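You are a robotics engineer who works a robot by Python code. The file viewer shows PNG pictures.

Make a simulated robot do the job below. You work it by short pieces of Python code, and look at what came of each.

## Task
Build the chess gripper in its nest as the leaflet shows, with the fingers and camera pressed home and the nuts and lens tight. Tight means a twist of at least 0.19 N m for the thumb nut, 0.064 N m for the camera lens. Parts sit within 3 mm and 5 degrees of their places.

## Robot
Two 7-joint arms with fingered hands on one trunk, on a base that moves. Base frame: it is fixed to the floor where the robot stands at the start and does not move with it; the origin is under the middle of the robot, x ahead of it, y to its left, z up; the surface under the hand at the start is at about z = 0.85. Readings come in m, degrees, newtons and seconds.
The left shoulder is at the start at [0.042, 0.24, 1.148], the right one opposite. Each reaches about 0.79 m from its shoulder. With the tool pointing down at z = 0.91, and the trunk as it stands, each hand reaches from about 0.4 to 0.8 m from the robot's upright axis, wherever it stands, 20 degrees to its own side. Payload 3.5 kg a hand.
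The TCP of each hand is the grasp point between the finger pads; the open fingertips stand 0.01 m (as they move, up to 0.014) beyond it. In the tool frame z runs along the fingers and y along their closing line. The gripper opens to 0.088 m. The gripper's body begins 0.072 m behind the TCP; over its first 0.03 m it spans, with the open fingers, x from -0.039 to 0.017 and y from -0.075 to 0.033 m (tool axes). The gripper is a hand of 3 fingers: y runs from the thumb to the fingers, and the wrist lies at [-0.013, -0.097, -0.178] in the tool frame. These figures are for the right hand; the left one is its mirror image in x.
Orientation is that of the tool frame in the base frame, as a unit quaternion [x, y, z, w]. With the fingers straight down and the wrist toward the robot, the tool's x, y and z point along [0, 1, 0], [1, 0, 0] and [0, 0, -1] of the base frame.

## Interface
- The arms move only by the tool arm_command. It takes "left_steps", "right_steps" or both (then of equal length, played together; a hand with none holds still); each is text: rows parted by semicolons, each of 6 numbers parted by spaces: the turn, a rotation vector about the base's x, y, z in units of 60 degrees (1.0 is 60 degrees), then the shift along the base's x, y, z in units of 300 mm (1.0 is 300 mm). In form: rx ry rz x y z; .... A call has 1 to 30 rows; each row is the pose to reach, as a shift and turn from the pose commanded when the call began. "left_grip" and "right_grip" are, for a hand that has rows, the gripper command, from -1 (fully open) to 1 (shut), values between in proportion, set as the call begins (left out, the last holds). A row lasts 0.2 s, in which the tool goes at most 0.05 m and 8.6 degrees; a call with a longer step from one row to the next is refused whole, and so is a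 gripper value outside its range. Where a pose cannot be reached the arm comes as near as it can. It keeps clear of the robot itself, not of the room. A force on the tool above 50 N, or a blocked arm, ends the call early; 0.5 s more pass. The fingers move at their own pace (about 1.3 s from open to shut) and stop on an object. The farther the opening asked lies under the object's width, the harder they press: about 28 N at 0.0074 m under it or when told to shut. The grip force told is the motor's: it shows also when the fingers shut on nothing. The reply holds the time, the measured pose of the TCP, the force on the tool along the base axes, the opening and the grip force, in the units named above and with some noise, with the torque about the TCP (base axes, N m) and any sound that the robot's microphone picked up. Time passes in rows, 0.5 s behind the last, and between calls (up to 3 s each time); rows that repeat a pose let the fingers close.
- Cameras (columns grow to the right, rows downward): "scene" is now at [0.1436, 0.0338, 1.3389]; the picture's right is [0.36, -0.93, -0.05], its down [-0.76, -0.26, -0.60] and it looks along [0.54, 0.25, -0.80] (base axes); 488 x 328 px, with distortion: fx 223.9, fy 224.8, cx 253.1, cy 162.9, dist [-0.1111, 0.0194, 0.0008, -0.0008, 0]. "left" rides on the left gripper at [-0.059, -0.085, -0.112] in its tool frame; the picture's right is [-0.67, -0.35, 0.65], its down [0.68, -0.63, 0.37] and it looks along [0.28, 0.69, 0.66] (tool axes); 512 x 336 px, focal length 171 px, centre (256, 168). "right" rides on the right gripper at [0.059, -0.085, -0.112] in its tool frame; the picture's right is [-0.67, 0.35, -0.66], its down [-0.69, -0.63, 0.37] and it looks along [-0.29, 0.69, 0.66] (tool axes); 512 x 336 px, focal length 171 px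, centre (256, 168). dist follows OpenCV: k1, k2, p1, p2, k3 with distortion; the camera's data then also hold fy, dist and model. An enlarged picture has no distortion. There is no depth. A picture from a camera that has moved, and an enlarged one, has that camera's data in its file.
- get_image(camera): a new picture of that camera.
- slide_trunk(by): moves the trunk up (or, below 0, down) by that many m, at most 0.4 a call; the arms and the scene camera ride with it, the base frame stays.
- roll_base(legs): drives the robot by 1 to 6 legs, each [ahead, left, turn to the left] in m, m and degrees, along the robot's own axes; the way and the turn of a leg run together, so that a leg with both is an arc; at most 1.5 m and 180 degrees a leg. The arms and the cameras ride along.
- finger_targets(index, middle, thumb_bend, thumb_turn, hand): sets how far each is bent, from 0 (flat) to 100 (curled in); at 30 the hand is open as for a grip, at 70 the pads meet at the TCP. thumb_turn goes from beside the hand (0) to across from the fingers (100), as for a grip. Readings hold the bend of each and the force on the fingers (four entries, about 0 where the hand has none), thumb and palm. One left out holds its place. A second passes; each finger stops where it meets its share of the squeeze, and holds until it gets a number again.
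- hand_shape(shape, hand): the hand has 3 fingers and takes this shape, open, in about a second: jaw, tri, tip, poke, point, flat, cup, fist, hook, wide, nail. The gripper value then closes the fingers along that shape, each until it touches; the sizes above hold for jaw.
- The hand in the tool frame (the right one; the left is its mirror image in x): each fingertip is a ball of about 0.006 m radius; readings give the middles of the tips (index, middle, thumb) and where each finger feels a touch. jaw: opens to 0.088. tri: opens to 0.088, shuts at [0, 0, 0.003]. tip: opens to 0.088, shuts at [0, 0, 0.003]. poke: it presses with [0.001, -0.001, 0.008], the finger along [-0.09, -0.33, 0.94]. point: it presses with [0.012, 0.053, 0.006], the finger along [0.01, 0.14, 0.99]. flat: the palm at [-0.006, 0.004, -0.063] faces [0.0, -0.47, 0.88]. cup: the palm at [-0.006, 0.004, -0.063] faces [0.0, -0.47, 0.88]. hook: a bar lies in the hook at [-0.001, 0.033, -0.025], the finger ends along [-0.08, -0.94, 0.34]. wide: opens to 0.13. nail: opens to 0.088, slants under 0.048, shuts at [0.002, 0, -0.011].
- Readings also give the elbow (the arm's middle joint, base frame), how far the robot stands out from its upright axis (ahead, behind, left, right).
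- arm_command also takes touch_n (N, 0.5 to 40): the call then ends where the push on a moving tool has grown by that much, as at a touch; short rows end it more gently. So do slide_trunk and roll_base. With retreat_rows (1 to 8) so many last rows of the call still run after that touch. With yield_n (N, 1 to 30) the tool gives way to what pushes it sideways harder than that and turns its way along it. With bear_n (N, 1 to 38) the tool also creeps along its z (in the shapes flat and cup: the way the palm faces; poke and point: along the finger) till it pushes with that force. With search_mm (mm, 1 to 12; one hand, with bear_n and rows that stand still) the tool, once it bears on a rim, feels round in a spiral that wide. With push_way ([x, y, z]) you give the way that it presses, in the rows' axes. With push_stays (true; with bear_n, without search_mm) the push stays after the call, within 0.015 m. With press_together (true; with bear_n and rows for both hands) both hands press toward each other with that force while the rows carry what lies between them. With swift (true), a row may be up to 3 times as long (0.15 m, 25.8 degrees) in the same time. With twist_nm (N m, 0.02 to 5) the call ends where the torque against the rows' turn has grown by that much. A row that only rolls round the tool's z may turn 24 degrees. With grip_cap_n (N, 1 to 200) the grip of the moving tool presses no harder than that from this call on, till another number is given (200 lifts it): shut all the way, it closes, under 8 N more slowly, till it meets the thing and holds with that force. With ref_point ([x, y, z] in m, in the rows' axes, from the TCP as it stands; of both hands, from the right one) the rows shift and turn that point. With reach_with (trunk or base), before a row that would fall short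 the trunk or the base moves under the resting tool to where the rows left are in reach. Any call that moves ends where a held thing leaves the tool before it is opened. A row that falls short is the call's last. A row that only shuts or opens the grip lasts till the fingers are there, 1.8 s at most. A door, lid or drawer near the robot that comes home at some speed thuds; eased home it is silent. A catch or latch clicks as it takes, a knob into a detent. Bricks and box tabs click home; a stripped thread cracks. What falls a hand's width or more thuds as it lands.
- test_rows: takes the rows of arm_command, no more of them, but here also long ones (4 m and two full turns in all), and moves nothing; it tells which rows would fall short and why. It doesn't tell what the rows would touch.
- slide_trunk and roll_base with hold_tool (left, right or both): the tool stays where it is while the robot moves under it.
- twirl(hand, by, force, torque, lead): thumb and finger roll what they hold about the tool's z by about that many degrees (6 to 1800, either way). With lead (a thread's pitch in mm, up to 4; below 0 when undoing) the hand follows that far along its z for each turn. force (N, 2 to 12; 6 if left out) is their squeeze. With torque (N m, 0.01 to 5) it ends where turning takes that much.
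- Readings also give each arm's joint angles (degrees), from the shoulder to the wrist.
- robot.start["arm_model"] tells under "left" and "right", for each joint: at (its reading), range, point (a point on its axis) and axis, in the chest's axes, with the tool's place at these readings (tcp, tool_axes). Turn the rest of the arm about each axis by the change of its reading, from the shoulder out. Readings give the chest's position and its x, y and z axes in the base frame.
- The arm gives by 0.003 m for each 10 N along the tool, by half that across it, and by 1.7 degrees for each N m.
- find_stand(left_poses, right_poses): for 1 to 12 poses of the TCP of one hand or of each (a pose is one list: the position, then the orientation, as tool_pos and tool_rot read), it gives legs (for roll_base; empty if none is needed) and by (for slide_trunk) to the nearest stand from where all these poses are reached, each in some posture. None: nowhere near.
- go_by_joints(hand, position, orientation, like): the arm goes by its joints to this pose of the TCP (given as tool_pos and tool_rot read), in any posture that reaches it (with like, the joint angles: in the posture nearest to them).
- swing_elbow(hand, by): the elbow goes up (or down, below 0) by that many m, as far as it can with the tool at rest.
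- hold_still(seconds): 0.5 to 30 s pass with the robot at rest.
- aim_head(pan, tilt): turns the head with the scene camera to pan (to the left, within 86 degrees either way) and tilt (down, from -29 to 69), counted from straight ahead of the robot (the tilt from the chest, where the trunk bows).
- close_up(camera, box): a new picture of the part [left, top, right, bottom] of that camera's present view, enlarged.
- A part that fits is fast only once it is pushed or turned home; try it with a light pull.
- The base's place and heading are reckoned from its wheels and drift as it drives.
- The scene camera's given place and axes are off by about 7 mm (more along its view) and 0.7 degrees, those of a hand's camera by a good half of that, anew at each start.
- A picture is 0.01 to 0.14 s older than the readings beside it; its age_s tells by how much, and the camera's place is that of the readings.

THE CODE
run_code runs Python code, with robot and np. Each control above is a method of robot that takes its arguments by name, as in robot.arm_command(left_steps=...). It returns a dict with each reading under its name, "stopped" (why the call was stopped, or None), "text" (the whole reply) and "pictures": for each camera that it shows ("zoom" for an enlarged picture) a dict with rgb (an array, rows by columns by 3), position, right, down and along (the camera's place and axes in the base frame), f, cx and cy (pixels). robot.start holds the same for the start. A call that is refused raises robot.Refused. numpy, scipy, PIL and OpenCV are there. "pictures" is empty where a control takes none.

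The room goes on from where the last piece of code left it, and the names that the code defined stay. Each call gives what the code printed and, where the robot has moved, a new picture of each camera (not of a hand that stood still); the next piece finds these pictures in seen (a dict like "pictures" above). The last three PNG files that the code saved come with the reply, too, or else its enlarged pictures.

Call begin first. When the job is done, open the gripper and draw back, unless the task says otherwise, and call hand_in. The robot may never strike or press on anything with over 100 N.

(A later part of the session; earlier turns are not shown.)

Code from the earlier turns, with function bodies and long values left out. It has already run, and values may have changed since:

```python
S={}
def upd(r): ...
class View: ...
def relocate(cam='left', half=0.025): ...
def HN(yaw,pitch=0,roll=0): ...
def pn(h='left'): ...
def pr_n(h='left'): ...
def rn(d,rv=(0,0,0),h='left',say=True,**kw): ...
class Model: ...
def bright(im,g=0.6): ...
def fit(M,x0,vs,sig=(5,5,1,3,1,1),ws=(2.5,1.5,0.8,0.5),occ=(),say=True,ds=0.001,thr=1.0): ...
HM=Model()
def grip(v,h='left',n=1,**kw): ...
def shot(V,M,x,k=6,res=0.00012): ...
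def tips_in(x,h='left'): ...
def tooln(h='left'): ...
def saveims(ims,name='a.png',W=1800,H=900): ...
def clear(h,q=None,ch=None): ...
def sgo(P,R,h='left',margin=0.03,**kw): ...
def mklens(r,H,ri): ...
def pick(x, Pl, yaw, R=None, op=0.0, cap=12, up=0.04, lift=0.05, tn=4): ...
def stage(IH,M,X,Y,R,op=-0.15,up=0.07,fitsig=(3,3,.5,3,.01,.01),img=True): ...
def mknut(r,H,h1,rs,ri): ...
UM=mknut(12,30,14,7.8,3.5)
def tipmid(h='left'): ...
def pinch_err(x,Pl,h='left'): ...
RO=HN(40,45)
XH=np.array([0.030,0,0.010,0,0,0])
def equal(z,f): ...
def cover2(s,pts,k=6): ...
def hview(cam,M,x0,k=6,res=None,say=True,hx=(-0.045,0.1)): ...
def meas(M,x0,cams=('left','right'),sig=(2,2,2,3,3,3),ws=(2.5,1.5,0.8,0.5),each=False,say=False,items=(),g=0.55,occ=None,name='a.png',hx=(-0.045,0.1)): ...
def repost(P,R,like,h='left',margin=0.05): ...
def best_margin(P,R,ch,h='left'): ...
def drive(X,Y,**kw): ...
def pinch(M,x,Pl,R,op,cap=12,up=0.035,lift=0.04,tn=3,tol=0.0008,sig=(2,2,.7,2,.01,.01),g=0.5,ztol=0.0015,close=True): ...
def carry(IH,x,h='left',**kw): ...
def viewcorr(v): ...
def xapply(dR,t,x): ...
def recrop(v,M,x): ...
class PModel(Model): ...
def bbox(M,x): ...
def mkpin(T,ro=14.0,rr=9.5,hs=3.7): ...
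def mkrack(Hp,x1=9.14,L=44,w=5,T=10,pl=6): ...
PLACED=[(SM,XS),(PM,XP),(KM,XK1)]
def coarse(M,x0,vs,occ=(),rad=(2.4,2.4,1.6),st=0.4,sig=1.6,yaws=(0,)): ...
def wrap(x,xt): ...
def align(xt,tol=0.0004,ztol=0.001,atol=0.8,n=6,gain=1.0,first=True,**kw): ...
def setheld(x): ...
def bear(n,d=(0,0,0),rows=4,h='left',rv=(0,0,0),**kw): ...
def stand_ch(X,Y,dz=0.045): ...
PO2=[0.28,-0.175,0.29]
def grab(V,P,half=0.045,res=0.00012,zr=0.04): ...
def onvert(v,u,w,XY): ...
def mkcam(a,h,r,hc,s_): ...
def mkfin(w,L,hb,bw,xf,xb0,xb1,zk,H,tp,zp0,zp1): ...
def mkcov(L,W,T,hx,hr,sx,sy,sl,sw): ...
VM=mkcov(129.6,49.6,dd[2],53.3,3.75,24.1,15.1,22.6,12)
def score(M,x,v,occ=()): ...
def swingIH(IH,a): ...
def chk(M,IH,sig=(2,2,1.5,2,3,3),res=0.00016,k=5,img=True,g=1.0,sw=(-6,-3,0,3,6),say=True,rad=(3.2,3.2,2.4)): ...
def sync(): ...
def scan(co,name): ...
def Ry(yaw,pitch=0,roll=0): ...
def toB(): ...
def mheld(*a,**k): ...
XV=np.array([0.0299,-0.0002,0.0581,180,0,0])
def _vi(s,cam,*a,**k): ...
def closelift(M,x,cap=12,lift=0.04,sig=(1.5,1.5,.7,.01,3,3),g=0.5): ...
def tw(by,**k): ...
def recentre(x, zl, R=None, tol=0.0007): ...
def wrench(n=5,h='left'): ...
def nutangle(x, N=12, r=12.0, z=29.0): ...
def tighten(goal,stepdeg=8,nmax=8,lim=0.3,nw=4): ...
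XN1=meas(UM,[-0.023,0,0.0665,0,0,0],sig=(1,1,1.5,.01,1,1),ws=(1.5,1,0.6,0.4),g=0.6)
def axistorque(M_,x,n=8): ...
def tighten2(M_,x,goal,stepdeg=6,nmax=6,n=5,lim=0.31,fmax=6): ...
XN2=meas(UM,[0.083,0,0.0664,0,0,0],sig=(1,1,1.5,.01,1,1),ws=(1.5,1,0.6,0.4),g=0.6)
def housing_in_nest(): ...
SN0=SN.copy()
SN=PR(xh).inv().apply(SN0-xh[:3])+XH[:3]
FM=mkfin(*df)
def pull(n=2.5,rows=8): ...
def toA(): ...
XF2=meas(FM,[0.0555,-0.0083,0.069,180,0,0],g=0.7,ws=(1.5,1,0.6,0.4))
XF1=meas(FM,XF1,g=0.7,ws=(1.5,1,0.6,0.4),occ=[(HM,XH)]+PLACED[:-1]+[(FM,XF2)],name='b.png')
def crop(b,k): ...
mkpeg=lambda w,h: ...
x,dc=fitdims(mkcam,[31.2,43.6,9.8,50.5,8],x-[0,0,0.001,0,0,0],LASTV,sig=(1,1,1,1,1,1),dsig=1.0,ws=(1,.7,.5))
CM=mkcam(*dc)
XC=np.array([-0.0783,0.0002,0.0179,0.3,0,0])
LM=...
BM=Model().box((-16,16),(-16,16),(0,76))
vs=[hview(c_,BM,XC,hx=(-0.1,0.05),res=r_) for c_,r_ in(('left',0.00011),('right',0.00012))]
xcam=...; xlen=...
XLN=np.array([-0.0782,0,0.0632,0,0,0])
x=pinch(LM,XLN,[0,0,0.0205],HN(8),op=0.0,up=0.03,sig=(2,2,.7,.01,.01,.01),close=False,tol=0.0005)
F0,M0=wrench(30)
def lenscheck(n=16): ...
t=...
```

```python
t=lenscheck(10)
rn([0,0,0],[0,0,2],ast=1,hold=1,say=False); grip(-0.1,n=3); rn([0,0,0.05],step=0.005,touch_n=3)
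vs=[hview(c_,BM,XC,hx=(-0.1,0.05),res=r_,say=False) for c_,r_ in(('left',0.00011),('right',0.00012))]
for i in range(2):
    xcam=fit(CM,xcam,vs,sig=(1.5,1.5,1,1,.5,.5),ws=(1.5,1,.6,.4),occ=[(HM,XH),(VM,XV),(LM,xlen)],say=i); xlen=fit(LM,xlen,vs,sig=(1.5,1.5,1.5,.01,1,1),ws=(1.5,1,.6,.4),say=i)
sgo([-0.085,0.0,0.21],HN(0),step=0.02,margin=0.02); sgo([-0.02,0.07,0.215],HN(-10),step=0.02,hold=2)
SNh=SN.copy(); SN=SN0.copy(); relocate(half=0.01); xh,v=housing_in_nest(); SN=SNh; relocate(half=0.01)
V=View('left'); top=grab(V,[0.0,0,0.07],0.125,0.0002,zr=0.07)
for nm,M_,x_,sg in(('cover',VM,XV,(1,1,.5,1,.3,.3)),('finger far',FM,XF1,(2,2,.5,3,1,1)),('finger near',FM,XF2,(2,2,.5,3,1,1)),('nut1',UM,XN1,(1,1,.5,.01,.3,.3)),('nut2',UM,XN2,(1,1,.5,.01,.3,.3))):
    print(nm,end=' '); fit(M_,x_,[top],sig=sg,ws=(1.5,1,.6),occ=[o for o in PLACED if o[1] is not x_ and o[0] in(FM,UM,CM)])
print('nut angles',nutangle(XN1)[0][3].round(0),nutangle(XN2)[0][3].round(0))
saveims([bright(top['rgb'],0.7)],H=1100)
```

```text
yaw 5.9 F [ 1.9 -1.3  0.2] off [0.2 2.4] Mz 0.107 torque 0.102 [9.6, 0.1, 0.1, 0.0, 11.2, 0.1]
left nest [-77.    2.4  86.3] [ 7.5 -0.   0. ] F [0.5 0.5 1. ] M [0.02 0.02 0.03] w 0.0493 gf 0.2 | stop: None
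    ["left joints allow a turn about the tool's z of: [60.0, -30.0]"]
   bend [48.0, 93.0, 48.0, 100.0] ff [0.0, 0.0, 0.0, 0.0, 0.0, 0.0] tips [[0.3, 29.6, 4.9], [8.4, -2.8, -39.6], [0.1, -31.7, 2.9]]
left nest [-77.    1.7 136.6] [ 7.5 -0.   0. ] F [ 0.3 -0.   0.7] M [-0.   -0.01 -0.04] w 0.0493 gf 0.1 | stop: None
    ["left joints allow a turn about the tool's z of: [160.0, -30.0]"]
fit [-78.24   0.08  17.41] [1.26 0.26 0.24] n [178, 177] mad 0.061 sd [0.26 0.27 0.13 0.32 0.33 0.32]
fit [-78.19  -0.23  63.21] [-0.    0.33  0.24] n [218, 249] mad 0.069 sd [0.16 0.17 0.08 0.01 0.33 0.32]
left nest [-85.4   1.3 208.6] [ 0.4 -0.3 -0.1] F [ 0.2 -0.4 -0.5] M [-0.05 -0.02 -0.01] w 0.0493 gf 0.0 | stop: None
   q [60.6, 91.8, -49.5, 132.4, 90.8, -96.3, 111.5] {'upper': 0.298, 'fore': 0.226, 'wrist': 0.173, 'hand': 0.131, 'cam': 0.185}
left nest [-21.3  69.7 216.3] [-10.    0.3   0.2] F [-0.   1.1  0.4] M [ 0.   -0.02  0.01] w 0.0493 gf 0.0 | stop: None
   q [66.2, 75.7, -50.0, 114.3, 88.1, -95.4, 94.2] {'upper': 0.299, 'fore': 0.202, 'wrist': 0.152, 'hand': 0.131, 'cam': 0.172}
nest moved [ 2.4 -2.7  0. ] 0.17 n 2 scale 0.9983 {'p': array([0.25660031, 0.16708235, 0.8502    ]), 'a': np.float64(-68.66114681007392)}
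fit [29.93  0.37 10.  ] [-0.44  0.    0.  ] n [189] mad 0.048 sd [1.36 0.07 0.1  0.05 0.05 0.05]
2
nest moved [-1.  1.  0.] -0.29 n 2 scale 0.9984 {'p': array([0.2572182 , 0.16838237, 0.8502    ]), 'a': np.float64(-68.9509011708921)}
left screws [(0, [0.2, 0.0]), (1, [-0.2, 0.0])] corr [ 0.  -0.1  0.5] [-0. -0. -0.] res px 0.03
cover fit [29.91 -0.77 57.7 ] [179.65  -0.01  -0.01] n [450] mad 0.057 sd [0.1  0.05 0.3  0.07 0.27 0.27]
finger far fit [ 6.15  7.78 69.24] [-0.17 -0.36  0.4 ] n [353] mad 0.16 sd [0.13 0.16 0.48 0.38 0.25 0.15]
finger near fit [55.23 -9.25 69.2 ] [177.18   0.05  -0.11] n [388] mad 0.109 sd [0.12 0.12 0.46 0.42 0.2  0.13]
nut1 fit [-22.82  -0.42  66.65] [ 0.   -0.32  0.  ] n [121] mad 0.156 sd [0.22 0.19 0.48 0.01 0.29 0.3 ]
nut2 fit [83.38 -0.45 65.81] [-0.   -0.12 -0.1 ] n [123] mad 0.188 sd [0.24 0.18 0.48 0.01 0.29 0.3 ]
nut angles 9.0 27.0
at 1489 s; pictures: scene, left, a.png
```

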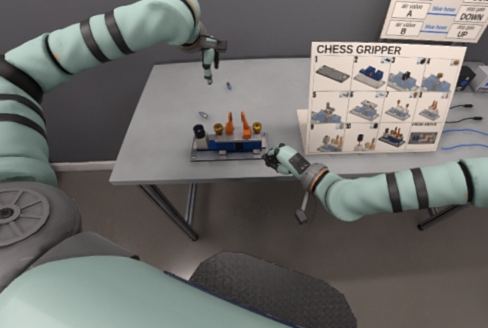

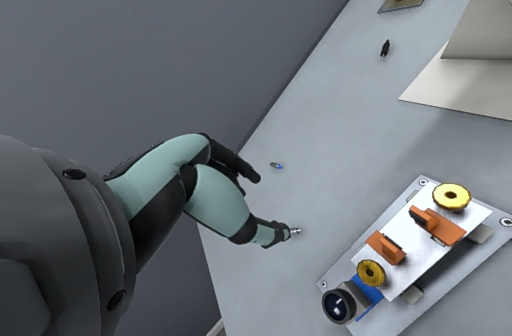

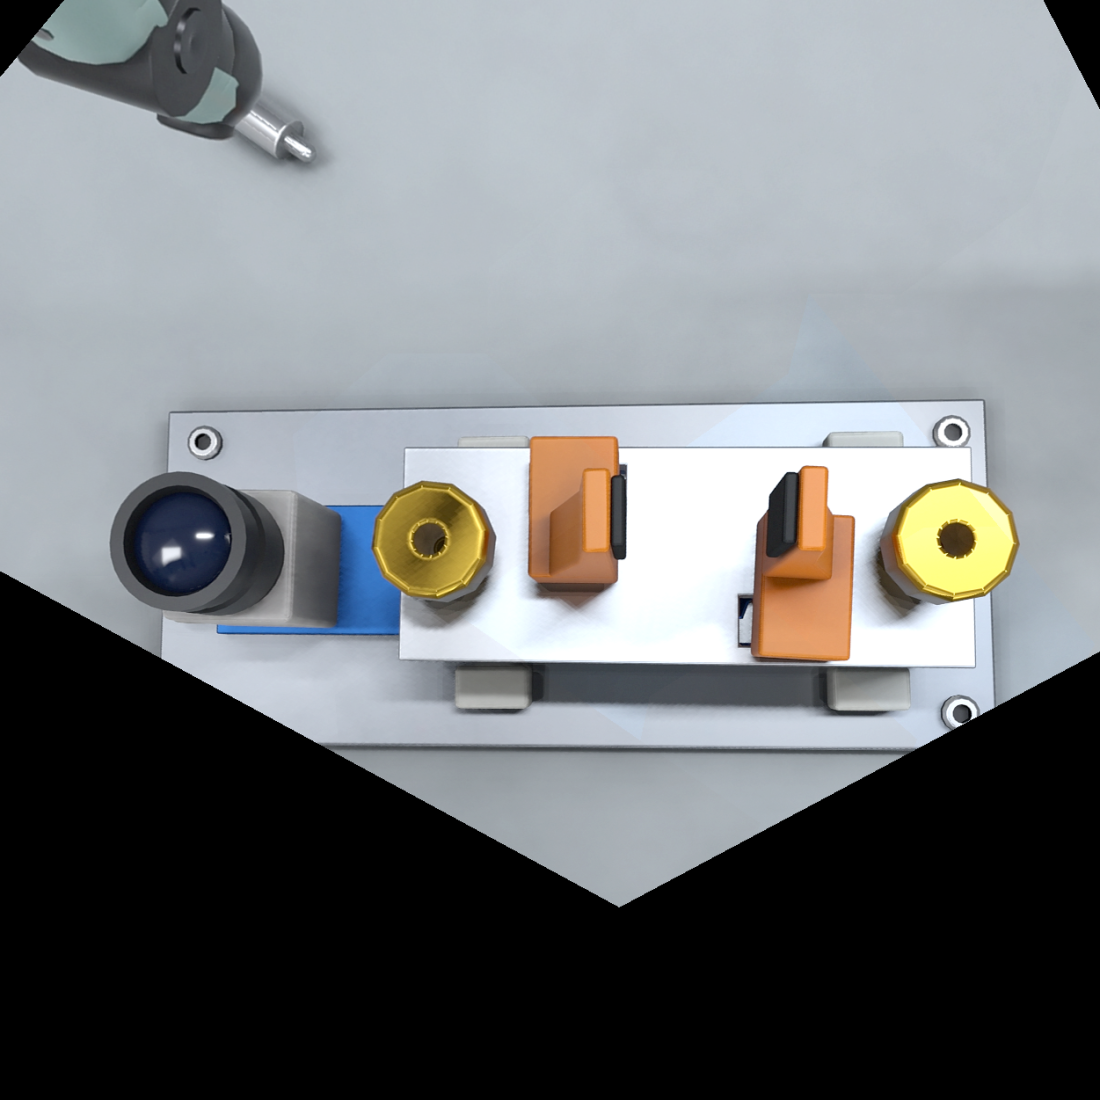

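```python
sgo([0.15,-0.14,0.12],RO,h='right',step=0.02,margin=0.02); sgo([0.24,-0.13,0.19],RO,h='right',step=0.025); sgo(PO2,RO,h='right',step=0.03)
sgo([-0.06,0.04,0.29],HN(-10),step=0.025)
upd(robot.hand_shape(shape='jaw',hand='left')); upd(robot.hand_shape(shape='jaw',hand='right'))
grip(-1,n=2); grip(-1,h='right',n=2)
drive(0.06,-0.68); pr_n(); pr_n('right'); print(clear('left'),clear('right'))
upd(robot.aim_head(pan=20,tilt=42)); upd(robot.hold_still(seconds=3)); relocate('scene',half=0.02)
V=View('scene'); v1=grab(V,[0.0,0,0.06],0.14,0.0003,zr=0.07); v2=grab(V,[0.03,0.2,0.0],0.36,0.0008,zr=0.02)
saveims([v1['rgb'],v2['rgb']])
```

```text
right nest [ 149.  -140.9  120.6] [40.6 45.1 -0. ] F [-0.1  0.1  0.4] M [0.   0.01 0.  ] w 0.0805 gf 0.0 | stop: None
   q [83.3, 47.0, -109.5, 125.2, 117.1, 52.7, -67.6] {'upper': 0.279, 'fore': 0.121, 'wrist': 0.118, 'hand': 0.131, 'cam': 0.119}
right nest [ 241.4 -128.2  189.5] [40.3 44.8 -0.1] F [ 0.8 -0.2  0.1] M [0.01 0.01 0.  ] w 0.0805 gf 0.1 | stop: None
   q [89.6, 68.0, -106.6, 128.4, 111.1, 33.6, -44.7] {'upper': 0.307, 'fore': 0.191, 'wrist': 0.188, 'hand': 0.194, 'cam': 0.188}
right nest [ 280.8 -174.8  289.6] [40.5 45.1  0.3] F [-0.4  0.1  0.6] M [-0.01 -0.01 -0.04] w 0.0805 gf 0.1 | stop: None
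   q [97.3, 90.2, -99.4, 139.6, 109.5, 16.1, -24.3] {'upper': 0.309, 'fore': 0.29, 'wrist': 0.287, 'hand': 0.283, 'cam': 0.288}
left nest [-59.8  40.9 289.5] [-10.   -0.1   0.1] F [-0.2  0.4 -0.2] M [-0.03 -0.01  0.01] w 0.0497 gf 0.0 | stop: None
   q [71.4, 87.1, -45.5, 119.5, 103.2, -99.3, 92.7] {'upper': 0.302, 'fore': 0.287, 'wrist': 0.235, 'hand': 0.196, 'cam': 0.252}
left nest [-59.7  41.  289.5] [-10.   -0.1   0.1] F [-0.5  0.2  0. ] M [ 0.02 -0.01  0.  ] w 0.0809 gf 0.0 | stop: None
    ["left joints allow a turn about the tool's z of: [100.0, -60.0]"]
   bend [30.0, 30.0, 35.0, 97.0] ff [0.0, 0.1, 0.0, 0.0, 0.0, 0.0] tips [[-4.1, 48.6, 1.5], [8.4, 50.5, 3.7], [0.4, -49.4, 0.9]]
right nest [ 278.9 -175.9  290.3] [40.5 45.1  0.3] F [-0.2 -0.2  0.2] M [0.04 0.01 0.  ] w 0.0805 gf 0.1 | stop: None
    ["right joints allow a turn about the tool's z of: [10.0, 0.0]"]
   bend [31.0, 30.0, 36.0, 98.0] ff [0.1, 0.0, 0.0, 0.1, 0.0, 0.0] tips [[4.8, 47.8, 2.3], [-8.5, 49.5, 4.0], [-0.1, -49.5, 1.4]]
robot [ 0.064 -0.682] [-0.3564, -0.1359, 0.1] stop: None
left nest [ -56.1 -125.9  290.1] [-10.    0.2   0.1] F [-0.2  0.4  0.4] M [-0.04  0.01  0.  ] w 0.0809 gf 0.0 | stop: None
right nest [ 283.2 -344.1  290.4] [40.5 45.2  0.2] F [ 0.1 -0.6  0.4] M [ 0.03 -0.02 -0.03] w 0.0805 gf 0.0 | stop: None
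{'upper': 0.303, 'fore': 0.347, 'wrist': 0.285, 'hand': 0.214, 'cam': 0.326} {'upper': 0.31, 'fore': 0.292, 'wrist': 0.289, 'hand': 0.302, 'cam': 0.29}
nest moved [-1.2 -1.9  0. ] -0.03 n 3 scale 0.9983 {'p': array([0.25500061, 0.16878862, 0.8502    ]), 'a': np.float64(-68.98534104396833)}
scene screws [(1, [0.1, -0.1]), (3, [0.3, -0.3])] corr [-0.1 -0.2  0.3] [-0.   -0.01  0.06] res px 0.02
at 1508 s; pictures: scene, right, left, a.png
```

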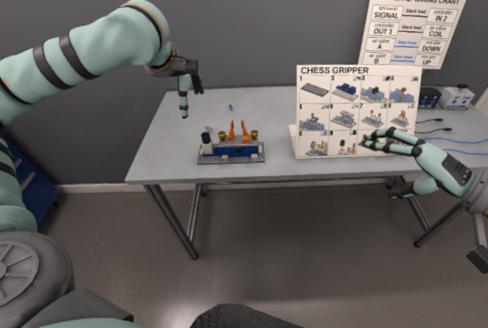

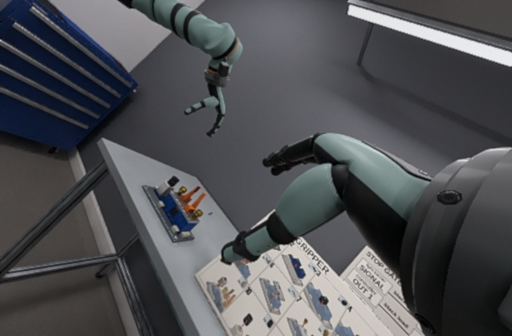

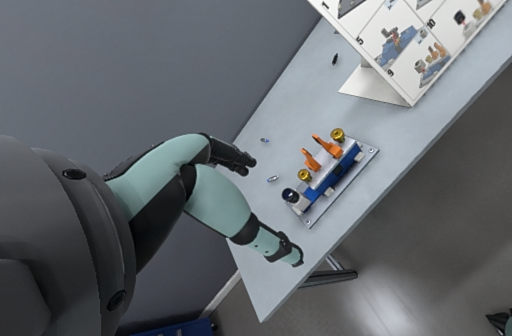

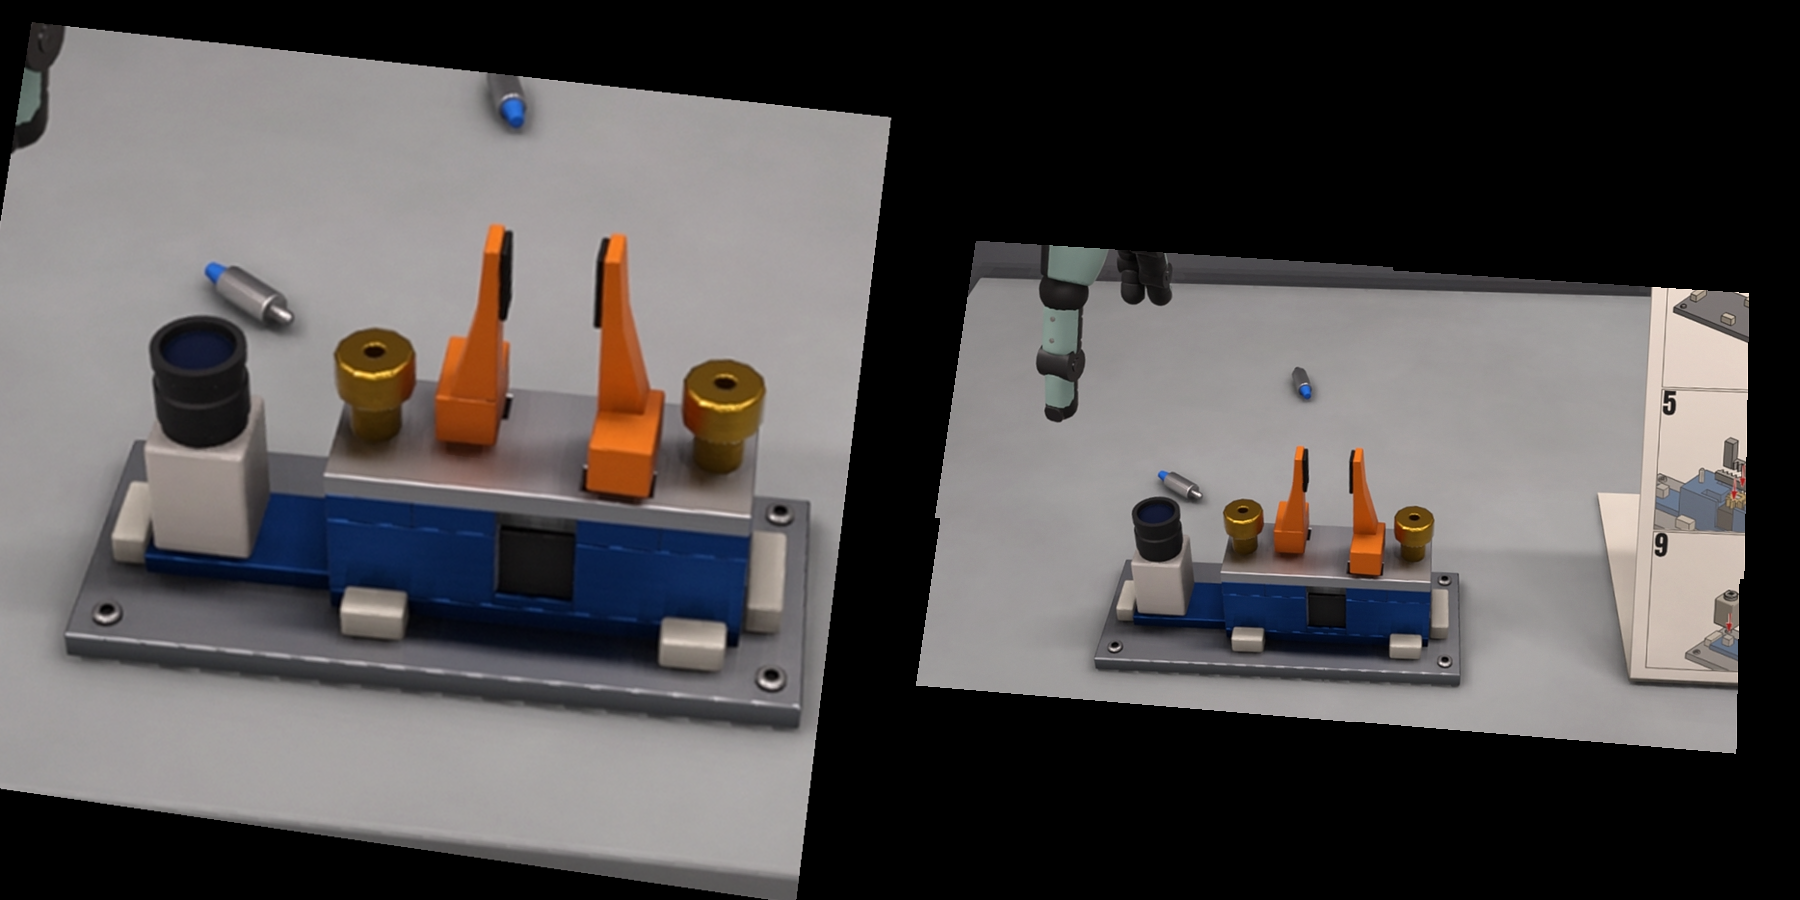

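Request:
hand_in()

```text
Handed in.
```

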